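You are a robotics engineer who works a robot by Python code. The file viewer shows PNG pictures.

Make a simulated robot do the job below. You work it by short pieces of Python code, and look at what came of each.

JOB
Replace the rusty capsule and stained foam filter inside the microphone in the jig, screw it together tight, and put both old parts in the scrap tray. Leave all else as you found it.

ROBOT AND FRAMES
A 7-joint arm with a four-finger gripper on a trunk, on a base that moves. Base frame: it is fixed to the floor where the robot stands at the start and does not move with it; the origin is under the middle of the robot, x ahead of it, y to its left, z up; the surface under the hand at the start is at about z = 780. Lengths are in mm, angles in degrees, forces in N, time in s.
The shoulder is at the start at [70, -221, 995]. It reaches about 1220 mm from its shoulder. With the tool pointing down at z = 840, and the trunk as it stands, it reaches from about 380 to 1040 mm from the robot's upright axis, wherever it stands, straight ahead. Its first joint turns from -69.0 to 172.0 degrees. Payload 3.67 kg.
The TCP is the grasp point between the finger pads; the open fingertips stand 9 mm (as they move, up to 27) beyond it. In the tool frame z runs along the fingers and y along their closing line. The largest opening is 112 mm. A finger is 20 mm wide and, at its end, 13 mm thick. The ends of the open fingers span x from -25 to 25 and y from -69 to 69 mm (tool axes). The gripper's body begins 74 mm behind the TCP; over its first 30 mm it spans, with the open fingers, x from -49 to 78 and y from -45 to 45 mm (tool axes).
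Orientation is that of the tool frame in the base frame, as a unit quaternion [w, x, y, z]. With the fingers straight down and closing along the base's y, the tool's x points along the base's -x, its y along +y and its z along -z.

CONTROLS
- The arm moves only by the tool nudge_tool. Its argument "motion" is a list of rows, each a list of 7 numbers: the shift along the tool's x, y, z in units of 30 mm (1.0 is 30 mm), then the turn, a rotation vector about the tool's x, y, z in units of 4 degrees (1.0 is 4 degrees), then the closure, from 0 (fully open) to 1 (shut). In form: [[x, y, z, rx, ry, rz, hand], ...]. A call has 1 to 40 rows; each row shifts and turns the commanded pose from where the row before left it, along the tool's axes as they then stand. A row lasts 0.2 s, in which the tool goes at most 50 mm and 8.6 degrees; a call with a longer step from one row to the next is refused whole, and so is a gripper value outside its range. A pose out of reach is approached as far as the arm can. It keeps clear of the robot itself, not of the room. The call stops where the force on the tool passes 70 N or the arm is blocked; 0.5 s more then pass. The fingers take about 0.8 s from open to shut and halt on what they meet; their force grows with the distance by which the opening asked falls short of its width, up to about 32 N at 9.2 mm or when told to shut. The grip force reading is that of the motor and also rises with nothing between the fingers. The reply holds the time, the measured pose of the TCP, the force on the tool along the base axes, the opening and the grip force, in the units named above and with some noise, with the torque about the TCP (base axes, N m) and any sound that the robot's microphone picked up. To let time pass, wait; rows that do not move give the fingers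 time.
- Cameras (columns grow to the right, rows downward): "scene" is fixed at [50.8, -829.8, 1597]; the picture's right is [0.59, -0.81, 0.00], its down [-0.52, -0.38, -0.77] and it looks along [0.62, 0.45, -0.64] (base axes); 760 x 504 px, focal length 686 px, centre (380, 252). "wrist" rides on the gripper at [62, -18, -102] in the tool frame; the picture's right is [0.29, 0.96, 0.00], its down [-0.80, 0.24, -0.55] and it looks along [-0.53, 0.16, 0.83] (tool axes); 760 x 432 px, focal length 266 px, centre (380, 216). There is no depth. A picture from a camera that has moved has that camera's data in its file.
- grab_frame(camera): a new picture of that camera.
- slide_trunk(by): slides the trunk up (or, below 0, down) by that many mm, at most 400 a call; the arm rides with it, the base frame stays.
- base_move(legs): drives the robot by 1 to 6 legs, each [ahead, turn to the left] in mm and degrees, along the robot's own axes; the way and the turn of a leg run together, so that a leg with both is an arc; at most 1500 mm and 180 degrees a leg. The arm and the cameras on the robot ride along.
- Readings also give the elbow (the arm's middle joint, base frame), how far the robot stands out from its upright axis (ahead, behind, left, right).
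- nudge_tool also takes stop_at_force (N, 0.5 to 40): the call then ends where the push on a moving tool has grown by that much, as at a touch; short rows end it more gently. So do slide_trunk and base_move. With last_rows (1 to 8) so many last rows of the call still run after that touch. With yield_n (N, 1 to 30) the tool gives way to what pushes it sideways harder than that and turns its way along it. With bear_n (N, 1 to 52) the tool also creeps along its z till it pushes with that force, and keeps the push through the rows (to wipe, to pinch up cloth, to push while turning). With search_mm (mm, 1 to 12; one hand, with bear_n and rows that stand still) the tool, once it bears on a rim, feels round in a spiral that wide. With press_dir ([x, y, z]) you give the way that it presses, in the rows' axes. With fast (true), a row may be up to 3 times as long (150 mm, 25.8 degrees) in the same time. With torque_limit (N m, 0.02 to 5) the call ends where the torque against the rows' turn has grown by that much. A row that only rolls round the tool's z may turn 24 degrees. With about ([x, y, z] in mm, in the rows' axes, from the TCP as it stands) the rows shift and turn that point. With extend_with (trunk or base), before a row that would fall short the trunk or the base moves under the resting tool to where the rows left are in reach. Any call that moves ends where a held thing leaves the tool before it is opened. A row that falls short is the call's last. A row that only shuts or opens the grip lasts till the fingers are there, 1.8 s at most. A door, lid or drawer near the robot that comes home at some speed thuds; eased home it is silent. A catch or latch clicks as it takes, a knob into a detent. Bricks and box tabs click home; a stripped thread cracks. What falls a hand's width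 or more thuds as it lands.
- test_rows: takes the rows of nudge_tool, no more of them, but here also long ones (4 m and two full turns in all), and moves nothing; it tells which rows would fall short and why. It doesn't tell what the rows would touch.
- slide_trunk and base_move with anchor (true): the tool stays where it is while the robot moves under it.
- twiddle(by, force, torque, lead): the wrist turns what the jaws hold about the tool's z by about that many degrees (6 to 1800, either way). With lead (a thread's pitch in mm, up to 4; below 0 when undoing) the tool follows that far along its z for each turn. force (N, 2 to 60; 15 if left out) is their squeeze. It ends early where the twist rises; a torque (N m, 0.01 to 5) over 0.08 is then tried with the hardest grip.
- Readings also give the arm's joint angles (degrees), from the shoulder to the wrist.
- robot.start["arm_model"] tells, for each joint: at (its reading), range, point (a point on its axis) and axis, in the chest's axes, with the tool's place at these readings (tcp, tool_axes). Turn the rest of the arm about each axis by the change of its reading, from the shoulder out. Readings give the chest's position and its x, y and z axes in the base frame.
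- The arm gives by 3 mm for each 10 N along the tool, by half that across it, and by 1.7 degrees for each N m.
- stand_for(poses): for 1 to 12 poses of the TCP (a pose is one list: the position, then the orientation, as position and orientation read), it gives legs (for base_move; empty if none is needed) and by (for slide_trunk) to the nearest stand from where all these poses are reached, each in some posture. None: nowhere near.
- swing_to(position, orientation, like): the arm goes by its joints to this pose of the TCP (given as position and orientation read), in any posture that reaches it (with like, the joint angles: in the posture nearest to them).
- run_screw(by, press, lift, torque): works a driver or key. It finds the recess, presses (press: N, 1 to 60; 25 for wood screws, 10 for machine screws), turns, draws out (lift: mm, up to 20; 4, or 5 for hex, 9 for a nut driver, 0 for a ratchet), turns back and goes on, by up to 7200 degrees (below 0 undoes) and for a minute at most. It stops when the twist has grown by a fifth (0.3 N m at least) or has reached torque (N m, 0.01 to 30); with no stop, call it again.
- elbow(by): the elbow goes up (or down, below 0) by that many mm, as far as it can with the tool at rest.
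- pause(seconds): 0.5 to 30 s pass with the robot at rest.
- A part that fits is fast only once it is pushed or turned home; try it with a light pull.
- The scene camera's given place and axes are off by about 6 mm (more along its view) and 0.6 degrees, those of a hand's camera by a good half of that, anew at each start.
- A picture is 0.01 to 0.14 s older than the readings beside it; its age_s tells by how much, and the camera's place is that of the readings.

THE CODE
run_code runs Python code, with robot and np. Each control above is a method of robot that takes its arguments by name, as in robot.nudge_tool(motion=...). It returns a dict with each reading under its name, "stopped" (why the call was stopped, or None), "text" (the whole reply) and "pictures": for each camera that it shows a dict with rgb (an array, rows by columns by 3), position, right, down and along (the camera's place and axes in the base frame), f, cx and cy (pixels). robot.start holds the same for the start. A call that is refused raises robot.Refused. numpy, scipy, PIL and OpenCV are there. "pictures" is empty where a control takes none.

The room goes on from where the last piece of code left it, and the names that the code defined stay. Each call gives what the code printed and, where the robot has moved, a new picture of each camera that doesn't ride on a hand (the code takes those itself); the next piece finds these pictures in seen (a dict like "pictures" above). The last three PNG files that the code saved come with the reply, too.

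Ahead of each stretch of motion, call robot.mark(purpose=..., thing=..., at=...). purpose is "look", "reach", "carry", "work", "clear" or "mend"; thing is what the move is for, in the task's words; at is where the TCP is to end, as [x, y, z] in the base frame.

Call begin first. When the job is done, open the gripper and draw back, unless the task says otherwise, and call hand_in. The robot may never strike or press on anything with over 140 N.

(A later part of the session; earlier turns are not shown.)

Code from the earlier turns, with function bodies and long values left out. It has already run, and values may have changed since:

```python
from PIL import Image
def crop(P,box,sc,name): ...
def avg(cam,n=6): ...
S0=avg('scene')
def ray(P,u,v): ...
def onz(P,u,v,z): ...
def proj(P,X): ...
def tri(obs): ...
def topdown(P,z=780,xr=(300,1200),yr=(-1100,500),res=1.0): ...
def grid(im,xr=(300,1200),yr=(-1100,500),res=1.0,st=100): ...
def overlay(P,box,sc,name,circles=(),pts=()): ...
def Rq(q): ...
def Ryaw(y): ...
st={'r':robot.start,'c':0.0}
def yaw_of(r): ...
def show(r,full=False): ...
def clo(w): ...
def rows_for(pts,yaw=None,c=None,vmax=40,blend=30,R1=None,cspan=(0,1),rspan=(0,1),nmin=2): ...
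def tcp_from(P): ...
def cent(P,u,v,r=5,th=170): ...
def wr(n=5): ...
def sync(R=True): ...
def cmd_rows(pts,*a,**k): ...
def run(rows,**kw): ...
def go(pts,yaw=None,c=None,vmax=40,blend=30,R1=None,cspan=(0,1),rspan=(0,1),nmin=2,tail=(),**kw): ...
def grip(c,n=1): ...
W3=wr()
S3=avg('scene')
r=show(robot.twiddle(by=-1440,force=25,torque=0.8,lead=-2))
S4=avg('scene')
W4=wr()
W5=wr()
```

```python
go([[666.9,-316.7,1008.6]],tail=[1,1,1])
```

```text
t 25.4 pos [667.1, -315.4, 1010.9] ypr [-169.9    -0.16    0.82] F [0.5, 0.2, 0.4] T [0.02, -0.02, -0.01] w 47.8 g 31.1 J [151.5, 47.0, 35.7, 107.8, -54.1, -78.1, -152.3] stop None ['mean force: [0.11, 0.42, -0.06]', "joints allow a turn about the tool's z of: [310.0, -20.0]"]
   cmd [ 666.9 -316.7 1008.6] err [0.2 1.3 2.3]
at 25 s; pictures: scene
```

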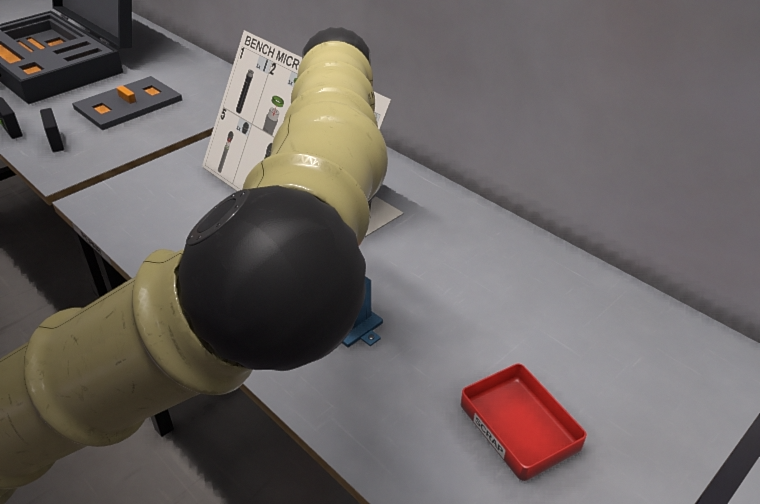

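```python
def roll_rows(deg,c,dz=0,step=23):
    n=2
    while True:
        w=np.minimum(np.minimum(np.arange(1,n+1),np.arange(n,0,-1))/2.0,1.0); w/=w.sum()
        if w.max()*abs(deg)<=step: break
        n+=1
    return [[0,0,float(-dz*x/30),0,0,float(deg*x/4),c] for x in w]
o=clo(60)
run([[0,0,0,0,0,0,o]]+roll_rows(250,o))
W6=wr(); crop(W6,(0,0,760,432),2,'a.png')
Image.fromarray(grid(topdown(W6,780,(200,1200),(-1400,200)),(200,1200),(-1400,200))).save('b.png')
```

```text
t 28.6 pos [666.3, -316.2, 1009.7] ypr [-60.1   -0.36   0.85] F [0.1, -0.2, -1.2] T [-0.01, 0.04, 0.0] w 59.7 g 0.2 J [162.2, -1.0, -12.0, 108.1, 6.8, -54.6, 45.0] stop None ["joints allow a turn about the tool's z of: [60.0, -270.0]"]
   cmd [ 666.9 -316.7 1008.6] err [-0.6  0.5  1.1]
at 29 s; pictures: scene, a.png, b.png
```

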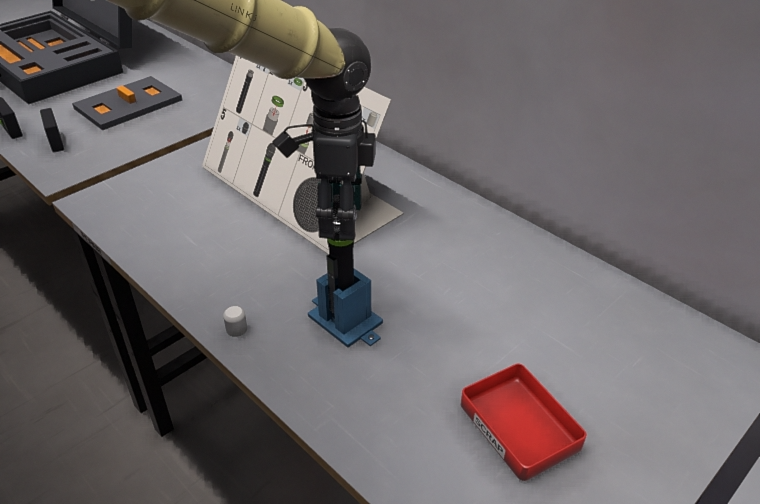

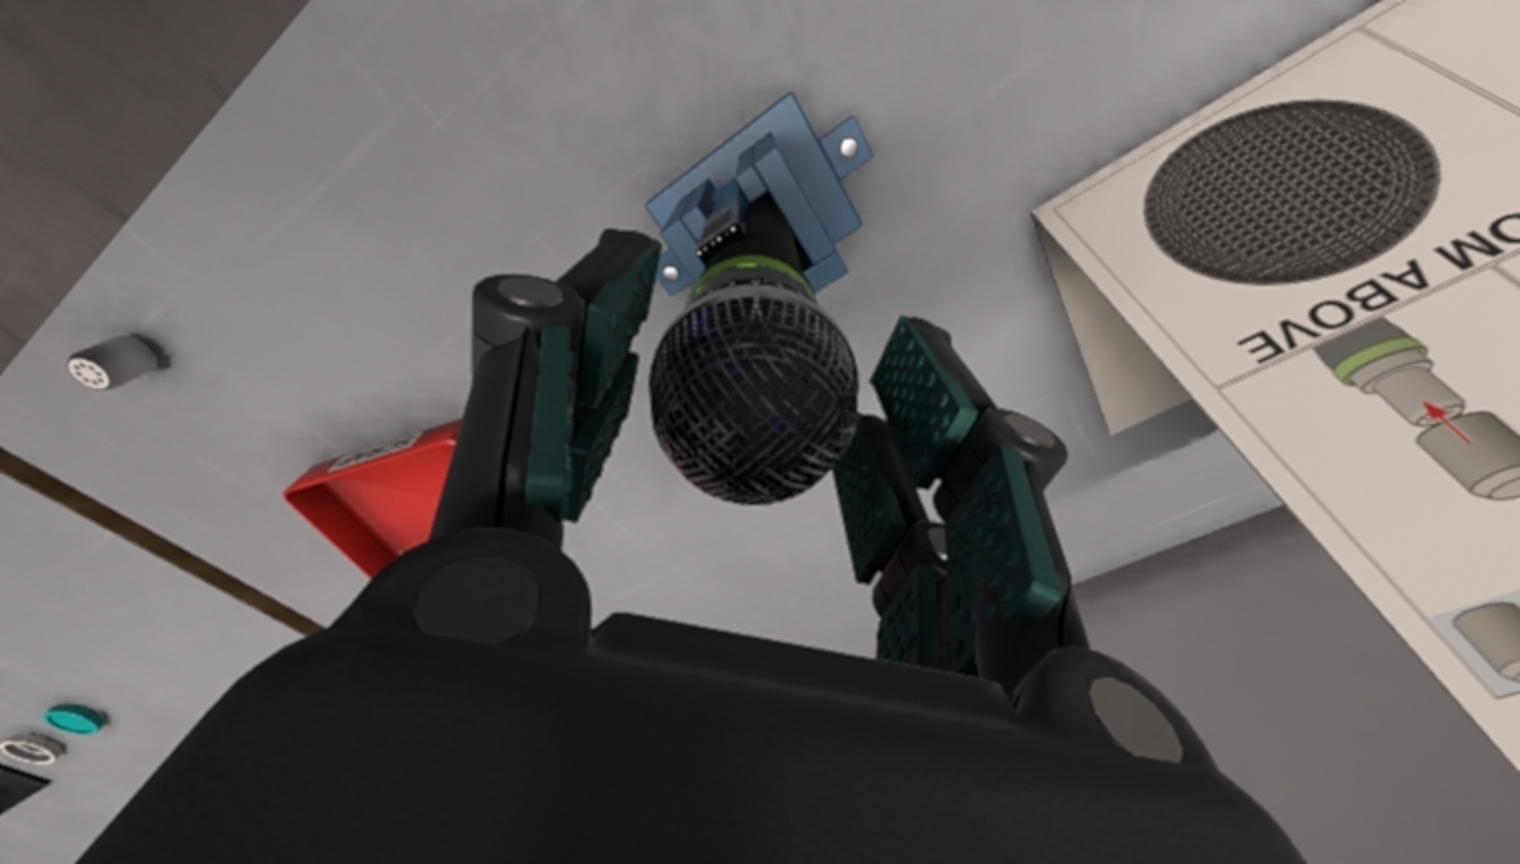

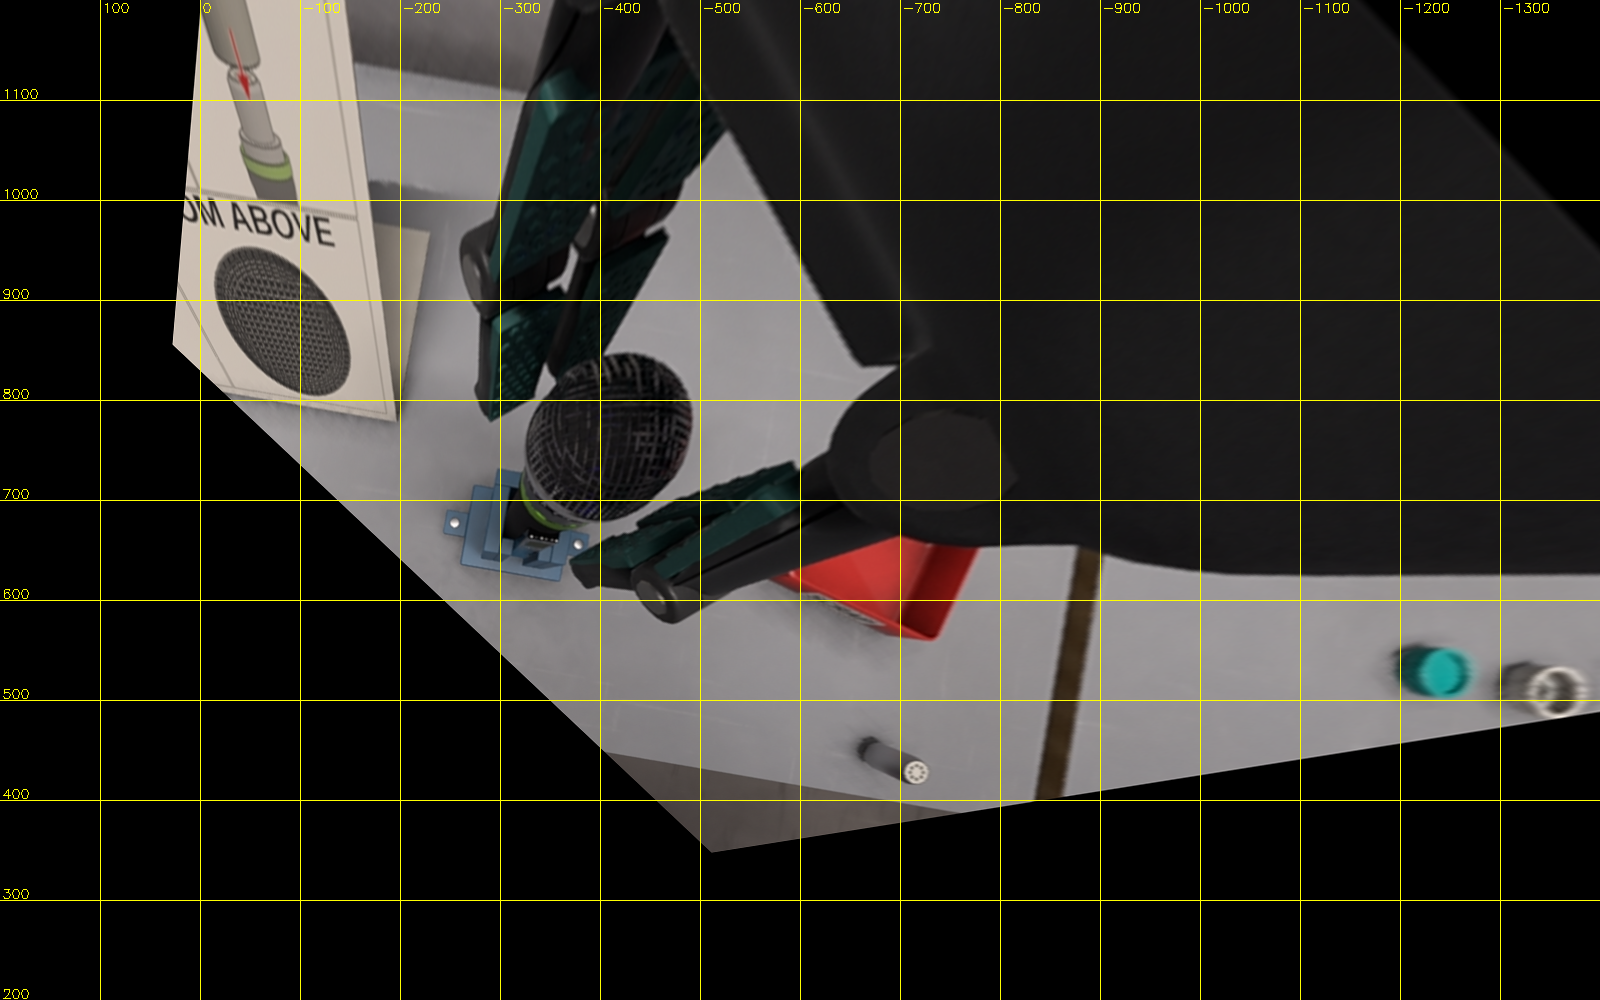

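```python
crop(W6,(20,150,110,210),12,'b.png')
sync(); st['p']=np.array([666.6,-316.2,1009.7])
g=clo(40)
go([[666.8,-316.2,1010.6]],yaw=-60,c=clo(53),tail=[g])
run(roll_rows(-210,g,dz=2.6)+[[0,0,0,0,0,0,g]]*3)
W7=wr(); crop(W7,(0,0,760,432),2,'a.png')
```

```text
t 29.8 pos [666.0, -316.0, 1009.9] ypr [-60.16  -0.04  -0.16] F [0.0, 1.1, 1.5] T [0.01, -0.03, 0.04] w 47.1 g 18.4 J [161.9, -1.8, -12.2, 107.9, 6.4, -54.9, 45.3] stop None ["joints allow a turn about the tool's z of: [50.0, -270.0]"]
   cmd [ 666.8 -316.2 1010.6] err [-0.8  0.2 -0.7]
t 32.6 pos [667.1, -318.0, 1012.6] ypr [149.98   0.16   0.28] F [0.2, -0.1, -2.6] T [0.08, -0.05, 0.03] w 46.5 g 17.2 J [155.5, 42.2, 28.7, 107.6, -49.6, -74.4, -115.8] stop None ['mean force: [0.13, 0.63, -2.19]', "joints allow a turn about the tool's z of: [270.0, -60.0]"]
   cmd [ 666.8 -316.2 1013.2] err [ 0.3 -1.8 -0.6]
at 33 s; pictures: scene, b.png, a.png
```

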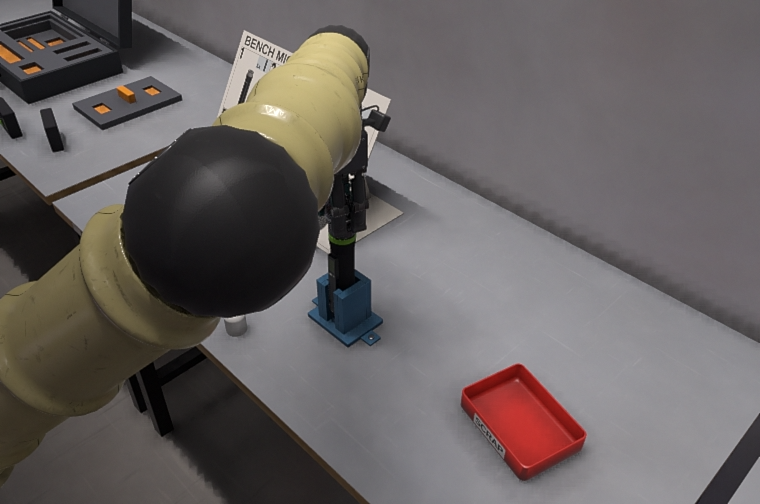

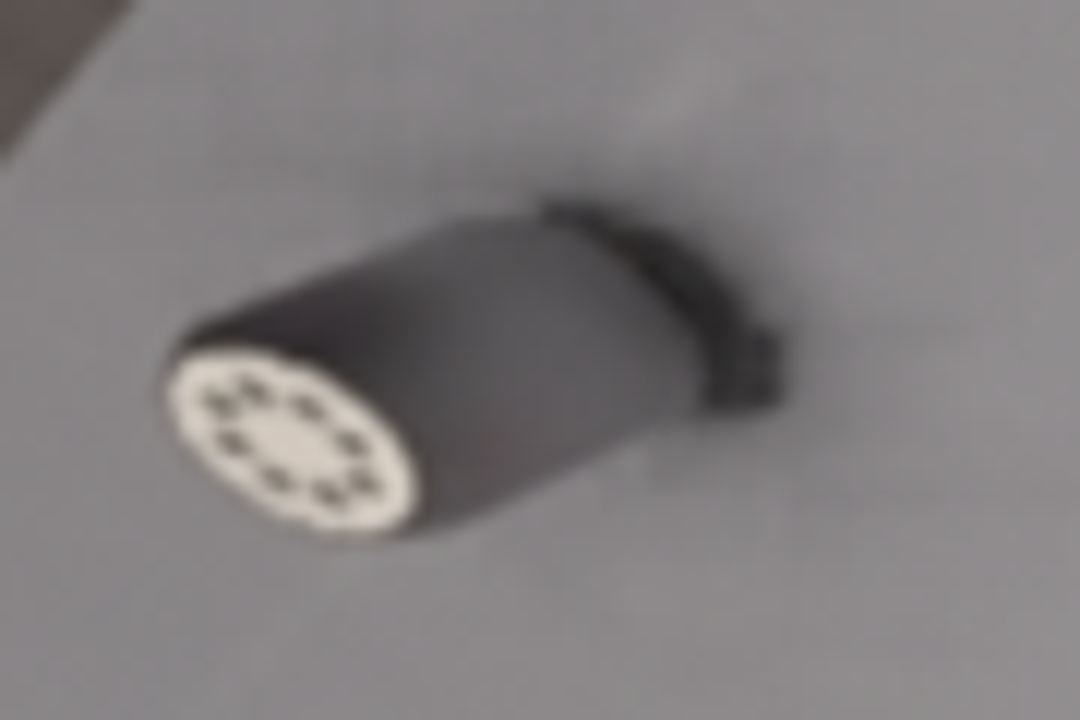

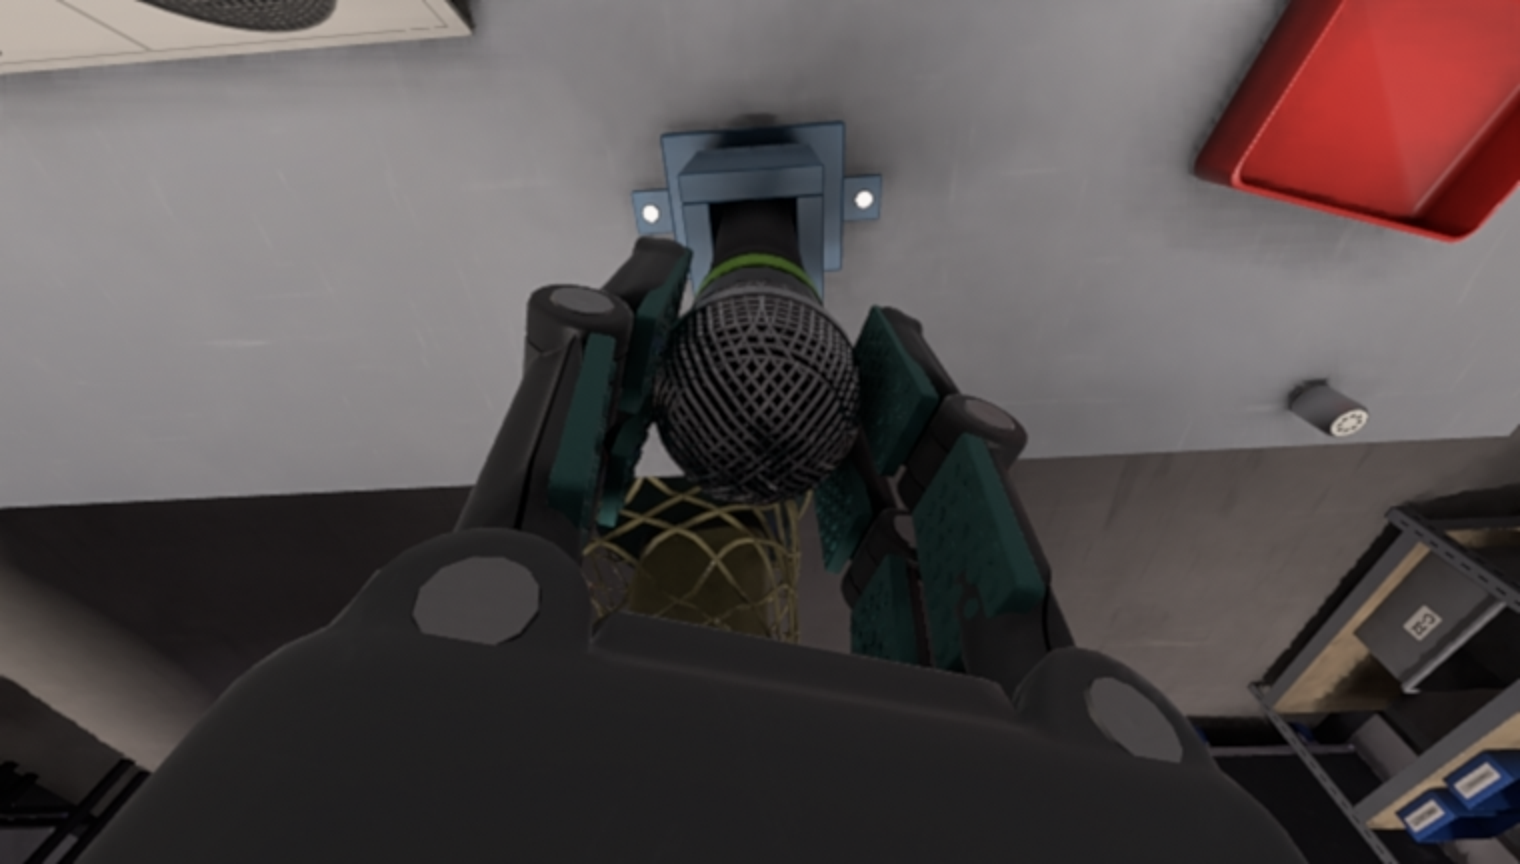

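```python
S7=avg('scene')
Image.fromarray(np.hstack([S0['rgb'][200:300,310:375],S7['rgb'][200:300,310:375]])).resize((1300,1000),Image.BICUBIC).save('a.png')
Image.fromarray(np.hstack([W6['rgb'][110:260,310:450],W7['rgb'][110:260,310:450]])).resize((1400,750),Image.BICUBIC).save('b.png')
crop(W7,(630,175,700,230),14,'c.png')
print(tri([(W6,20+292/12,150+441/12),(W7,1349/2,422/2)]))
```

```text
(array([ 440.45, -686.57,  801.06]), [0.69, 0.69])
at 33 s; pictures: a.png, b.png, c.png
```

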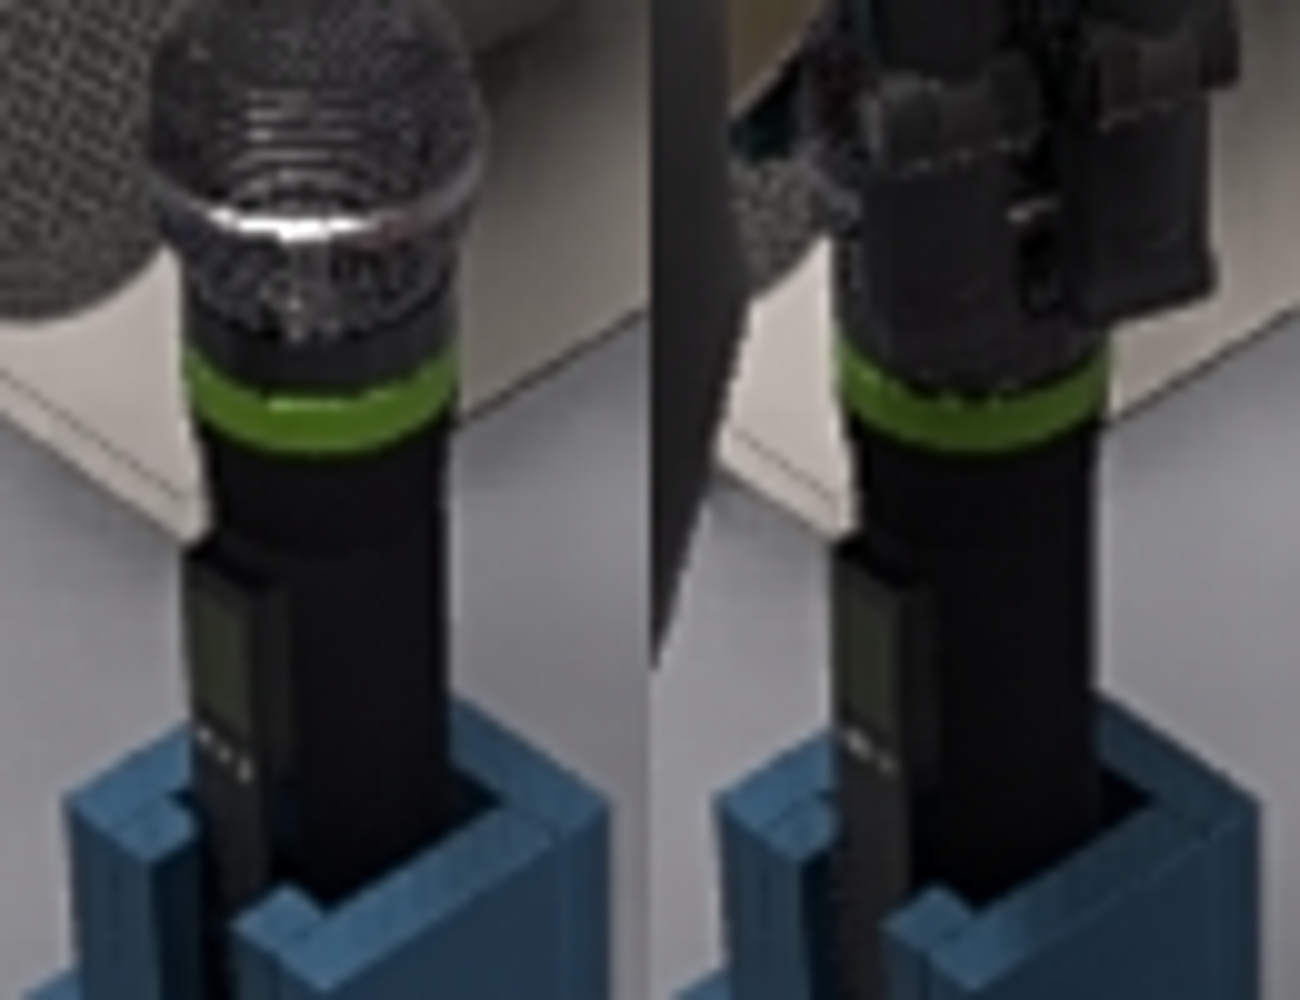

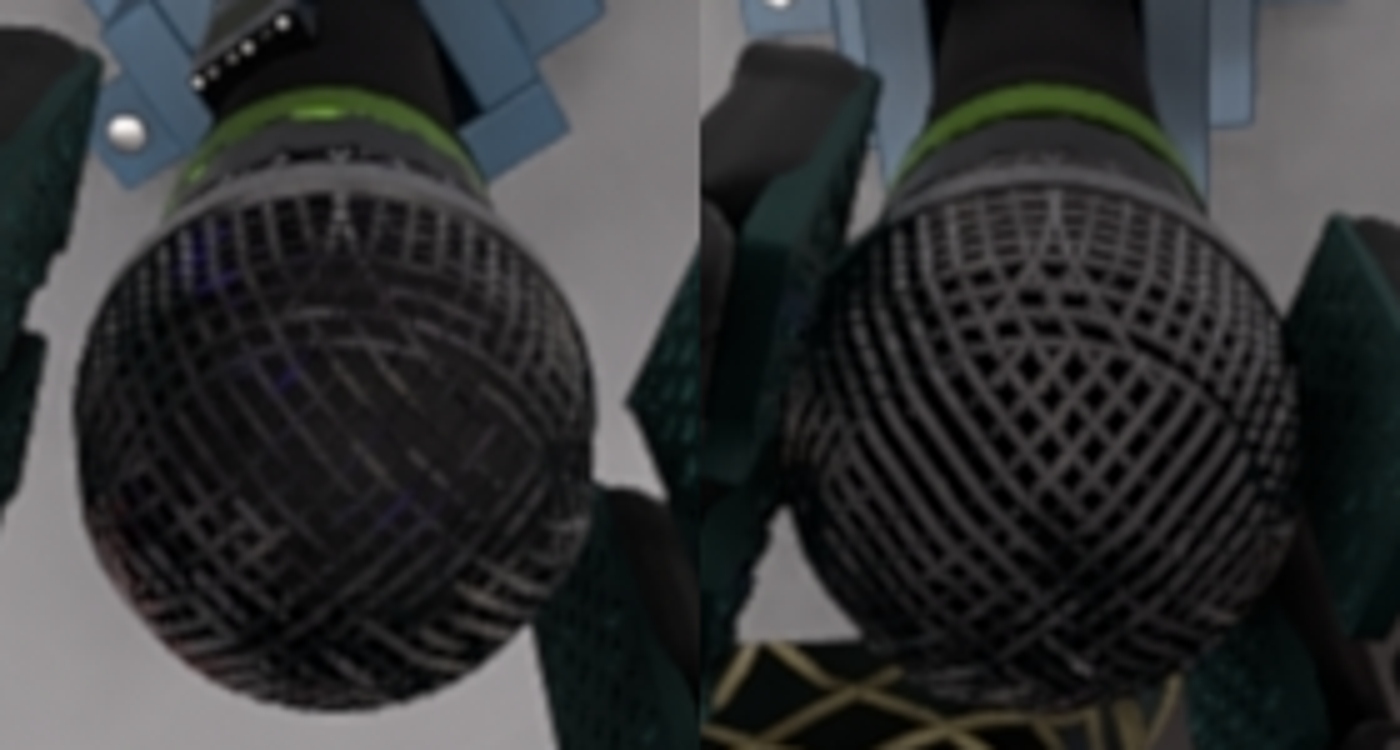

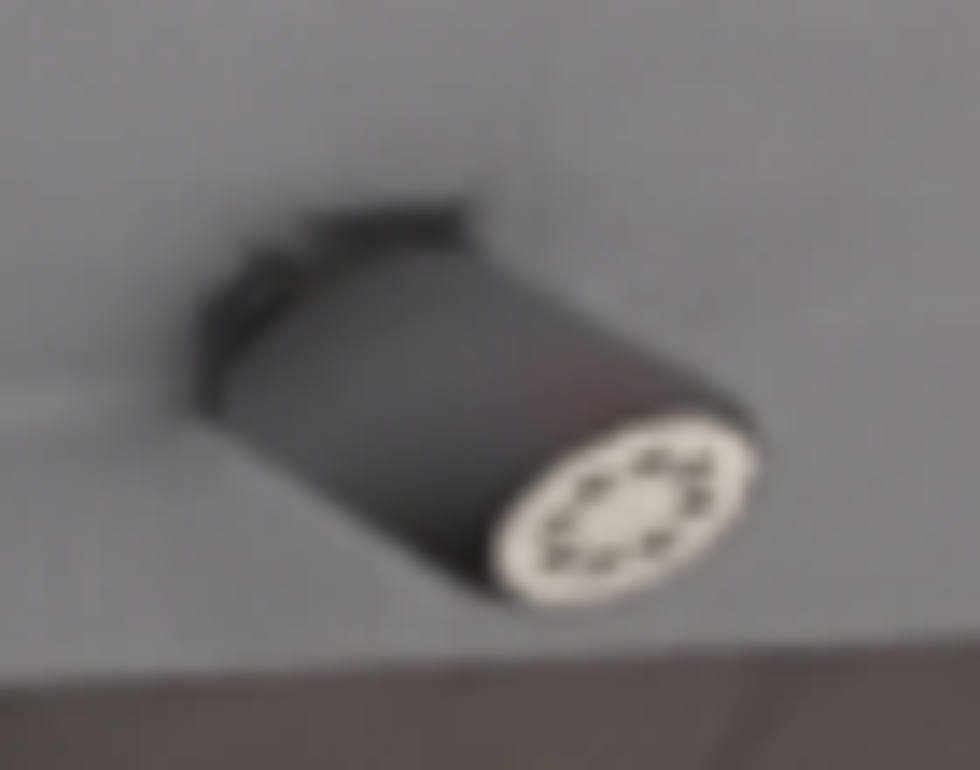

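```python
def stroke(back,fwd,dn=-1.6,up=2.6):
    rows=[[0,0,-dn/30,0,0,0,st['c']],[0,0,0,0,0,0,o]]+roll_rows(back,o)+[[0,0,0,0,0,0,g]]+roll_rows(-fwd,g,dz=up)+[[0,0,0,0,0,0,g]]*3
    return run(rows)
r=stroke(240,230)
W8=wr(); S8=avg('scene')
Image.fromarray(np.hstack([S0['rgb'][200:300,310:375],S8['rgb'][200:300,310:375]])).resize((1300,1000),Image.BICUBIC).save('a.png')
Image.fromarray(np.hstack([W7['rgb'][110:260,310:450],W8['rgb'][110:260,310:450]])).resize((1400,750),Image.BICUBIC).save('b.png')
```

```text
t 39.3 pos [667.4, -317.8, 1013.0] ypr [140.12   0.15  -0.07] F [0.3, -0.1, -2.8] T [0.1, -0.08, 0.01] w 46.9 g 17.2 J [155.9, 41.4, 27.8, 107.5, -49.0, -73.8, -106.4] stop None ['mean force: [0.07, 0.41, -2.27]', "joints allow a turn about the tool's z of: [260.0, -70.0]"]
   cmd [ 666.8 -316.2 1014.2] err [ 0.6 -1.6 -1.2]
at 39 s; pictures: scene, a.png, b.png
```

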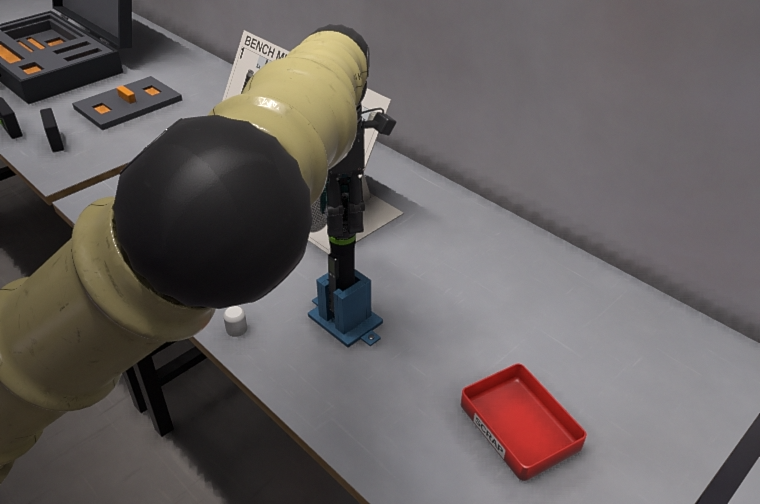

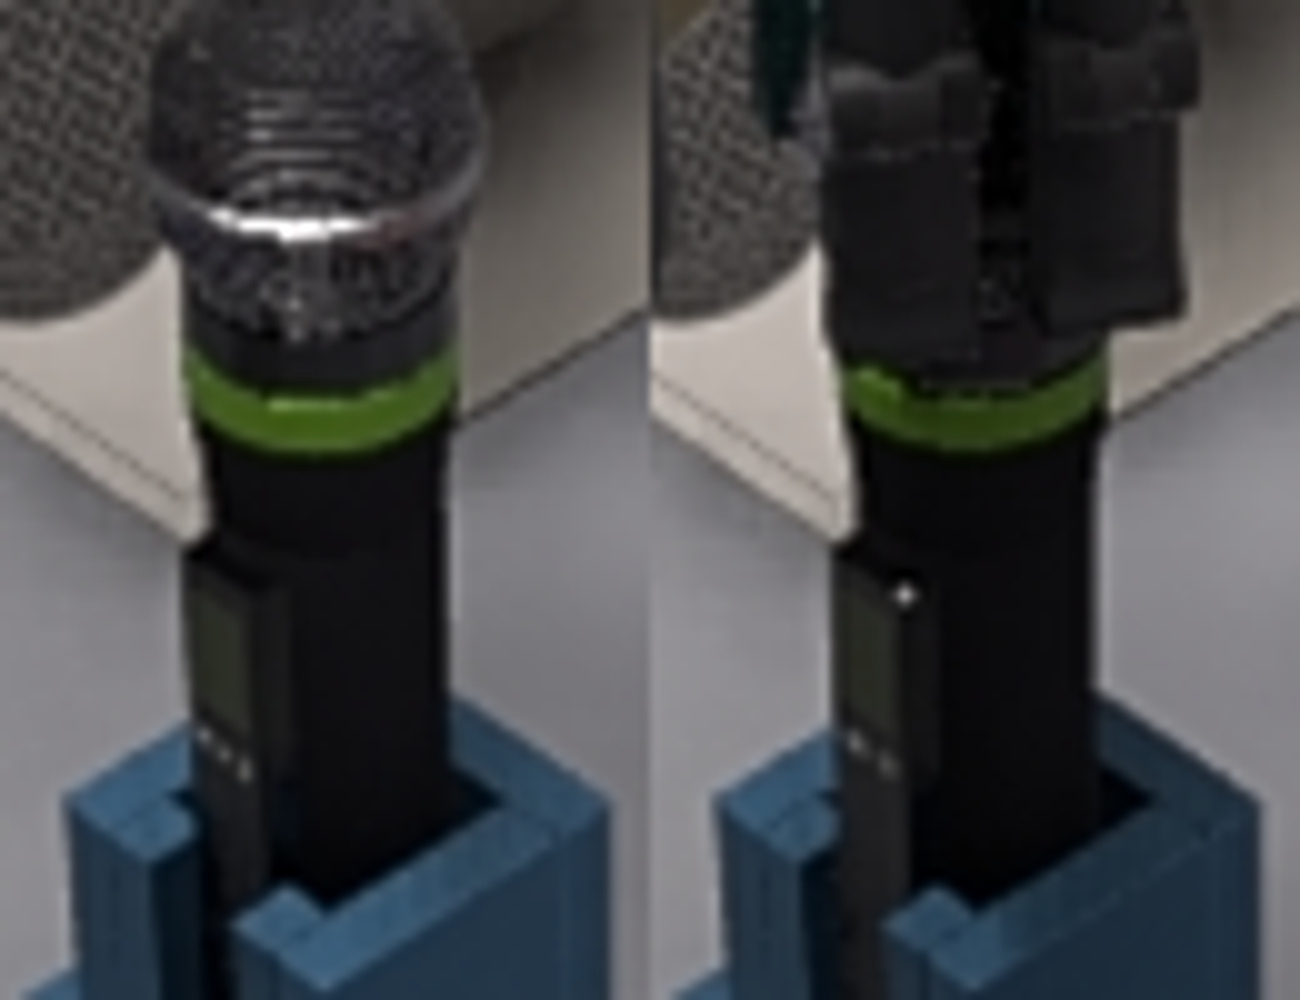

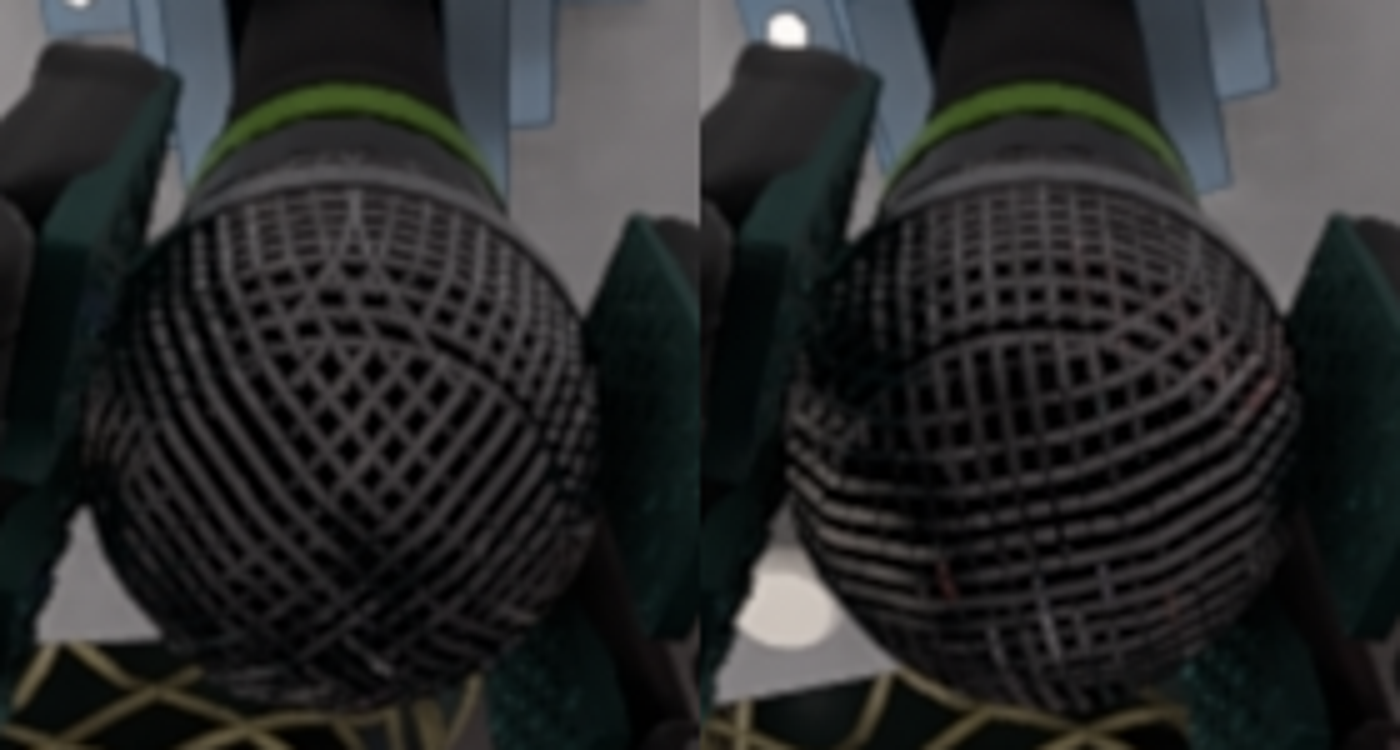

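```python
total=810
for i in range(3):
    r=stroke(230,230,dn=-1.9,up=2.6); total+=230
    if r['mean force'][2]>-1.5 or r['stopped']: break
print(total)
W9=wr(); S9=avg('scene')
Image.fromarray(np.hstack([S0['rgb'][200:300,310:375],S9['rgb'][200:300,310:375]])).resize((1300,1000),Image.BICUBIC).save('a.png')
Image.fromarray(np.hstack([W8['rgb'][110:260,310:450],W9['rgb'][110:260,310:450]])).resize((1400,750),Image.BICUBIC).save('b.png')
```

```text
t 45.8 pos [667.5, -317.1, 1015.1] ypr [140.01   0.    -0.  ] F [1.2, -0.2, -1.1] T [0.12, -0.2, -0.02] w 47.4 g 19.2 J [156.2, 41.3, 27.7, 107.6, -48.8, -73.7, -106.3] stop None ['mean force: [0.61, 0.95, -1.78]', "joints allow a turn about the tool's z of: [260.0, -70.0]"]
   cmd [ 666.8 -316.2 1014.9] err [ 0.7 -0.9  0.2]
t 52.5 pos [665.8, -317.0, 1017.2] ypr [140.23   0.15  -0.07] F [0.4, 0.0, -0.4] T [0.04, 0.03, -0.01] w 47.4 g 19.7 J [155.6, 42.0, 28.7, 107.4, -49.4, -74.6, -106.0] stop None ['mean force: [-0.26, 0.17, -0.49]', "joints allow a turn about the tool's z of: [260.0, -70.0]"]
   cmd [ 666.8 -316.2 1015.6] err [-1.  -0.8  1.6]
1270
at 53 s; pictures: scene, a.png, b.png
```

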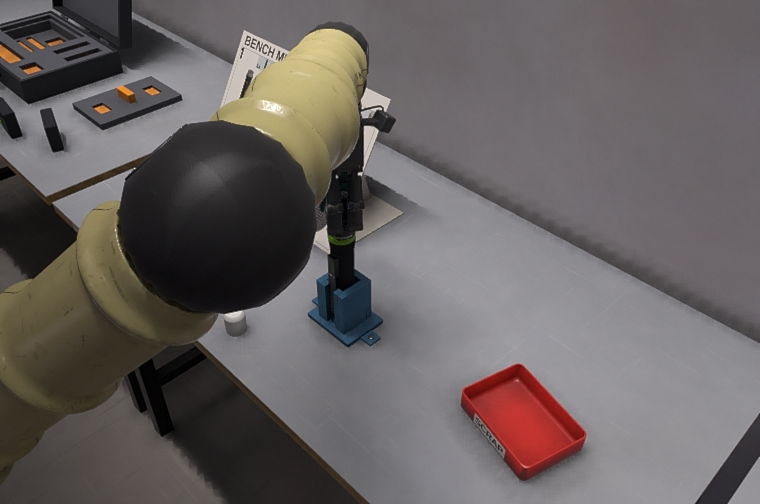

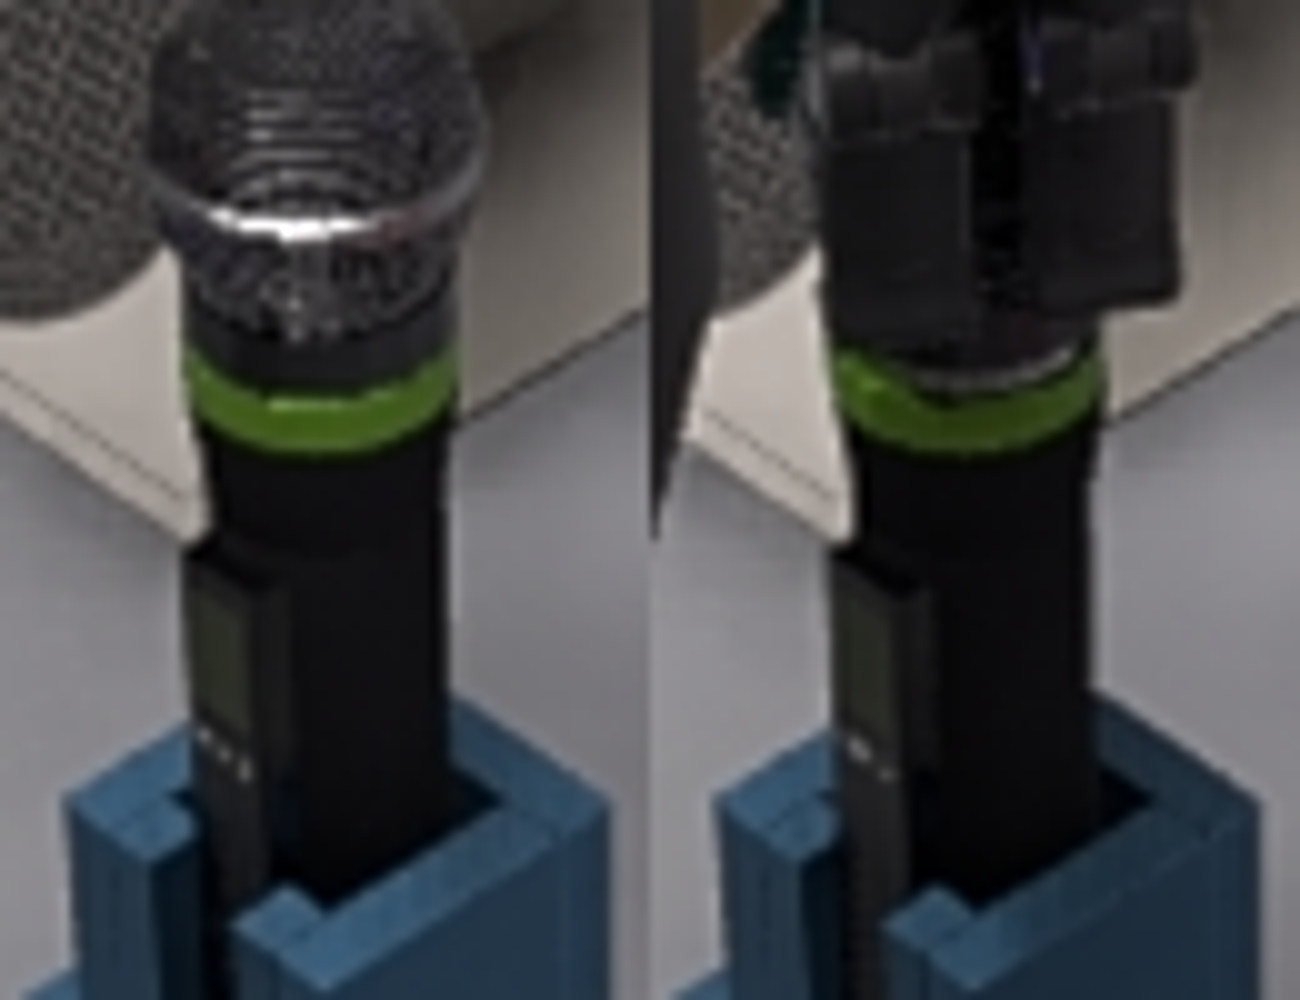

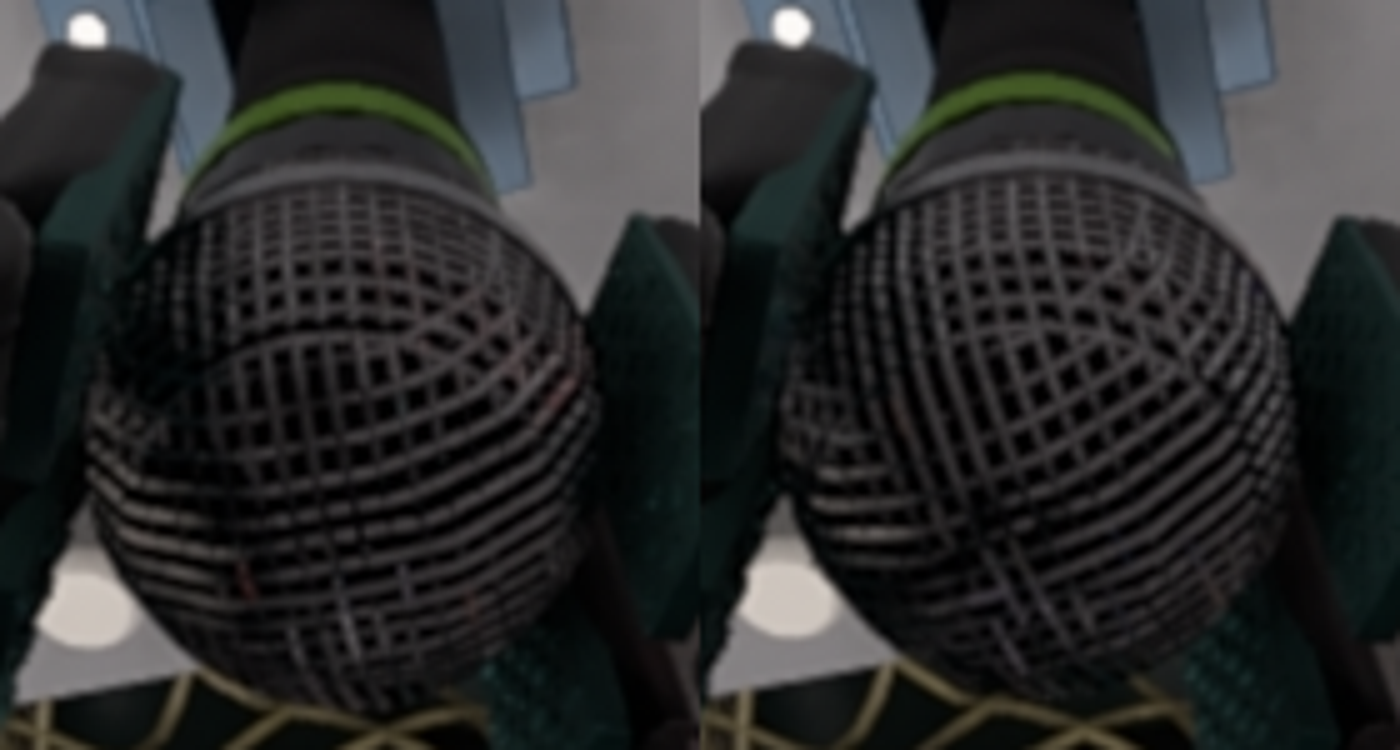

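```python
GP=np.array([580.,-440.])
robot.mark(purpose='carry',thing='microphone grille',at=[580,-440,826])
go([[667.1,-316.0,1032]],vmax=8,tail=[g,g])
S10=avg('scene'); W10=wr()
Image.fromarray(np.hstack([S0['rgb'][180:290,310:375],S10['rgb'][180:290,310:375]])).resize((1300,1100),Image.BICUBIC).save('a.png')
```

```text
t 53.8 pos [667.1, -316.8, 1032.7] ypr [140.12   0.15  -0.07] F [0.6, 0.3, -0.8] T [-0.01, 0.01, 0.02] w 47.4 g 19.0 J [156.3, 41.7, 29.1, 106.3, -48.5, -76.0, -106.7] stop None ['mean force: [-0.41, -0.3, -0.21]', "joints allow a turn about the tool's z of: [260.0, -70.0]"]
   cmd [ 667.1 -316.  1032. ] err [ 0.  -0.8  0.7]
at 54 s; pictures: scene, a.png
```

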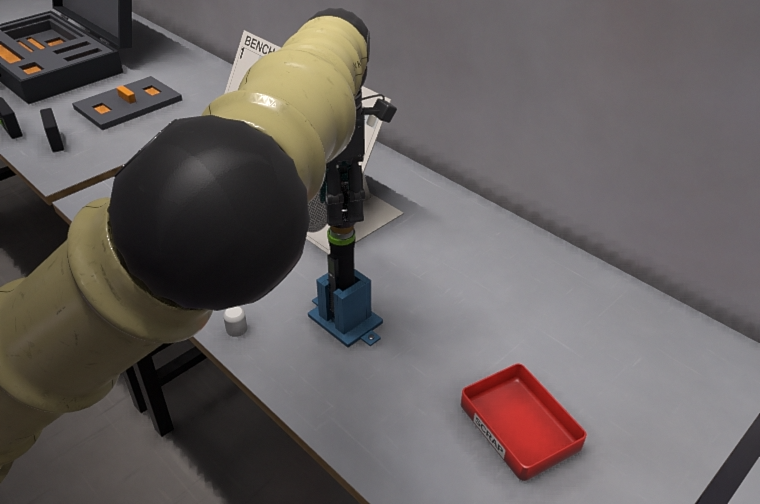

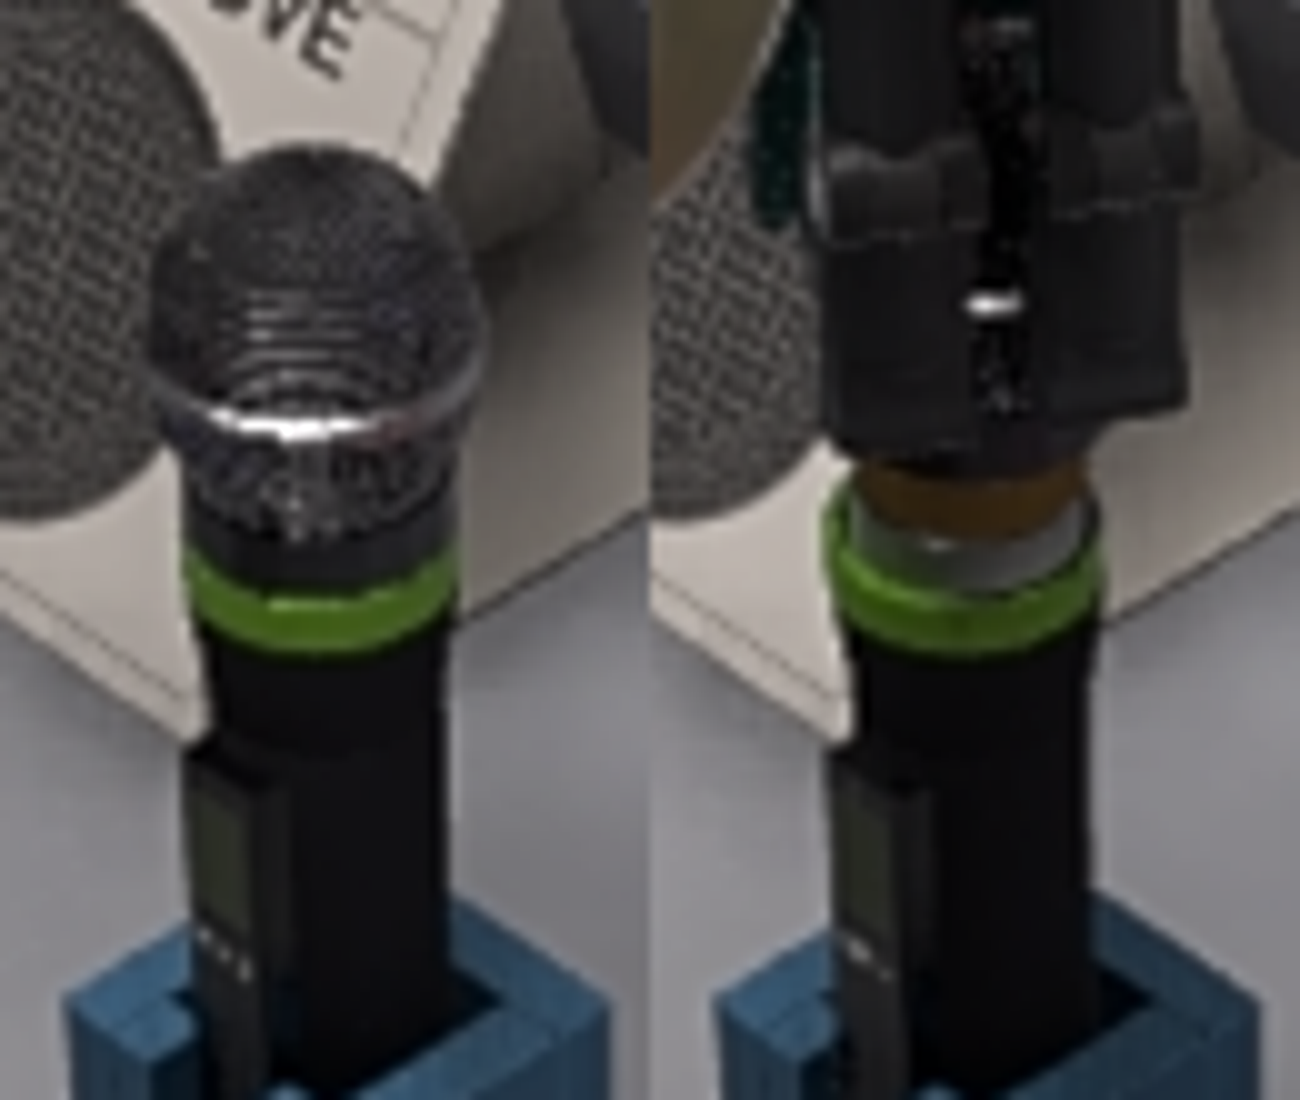

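```python
go([[667.1,-316.0,1098],[580,-440,1075],[580,-440,836]],yaw=40,blend=32,rspan=(0.14,1),vmax=36)
go([[580,-440,815]],vmax=2.5,stop_at_force=2.5)
S11=avg('scene'); W11=wr()
crop(S11,(290,170,470,440),5,'a.png'); crop(W11,(0,0,760,432),2,'b.png')
```

```text
t 58.3 pos [578.6, -438.8, 838.1] ypr [40.24  0.55  0.17] F [0.1, -0.1, -0.6] T [-0.01, -0.04, 0.02] w 47.4 g 18.8 J [148.5, 72.1, 31.1, 120.7, -77.3, -81.2, -1.3] stop None ["joints allow a turn about the tool's z of: [280.0, -170.0]"]
   cmd [ 580. -440.  836.] err [-1.4  1.2  2.1]
t 60.6 pos [578.4, -439.2, 825.4] ypr [40.24  0.55  0.17] F [0.2, 0.5, -0.3] T [0.01, -0.03, 0.01] w 47.4 g 18.9 J [147.8, 72.3, 30.3, 121.0, -78.2, -80.0, -1.1] stop stopped in row 9: the force on the tool changed by as much as was asked; the commanded pose now lies on the row's line, as far along as the tool got ["joints allow a turn about the tool's z of: [280.0, -170.0]", "stopped in row 9: the force on the tool changed by as much as was asked; the commanded pose now lies on the row's line, as far along as the tool got"]
   cmd [ 578.4 -439.2  825.4] err [0. 0. 0.]
at 61 s; pictures: scene, a.png, b.png
```

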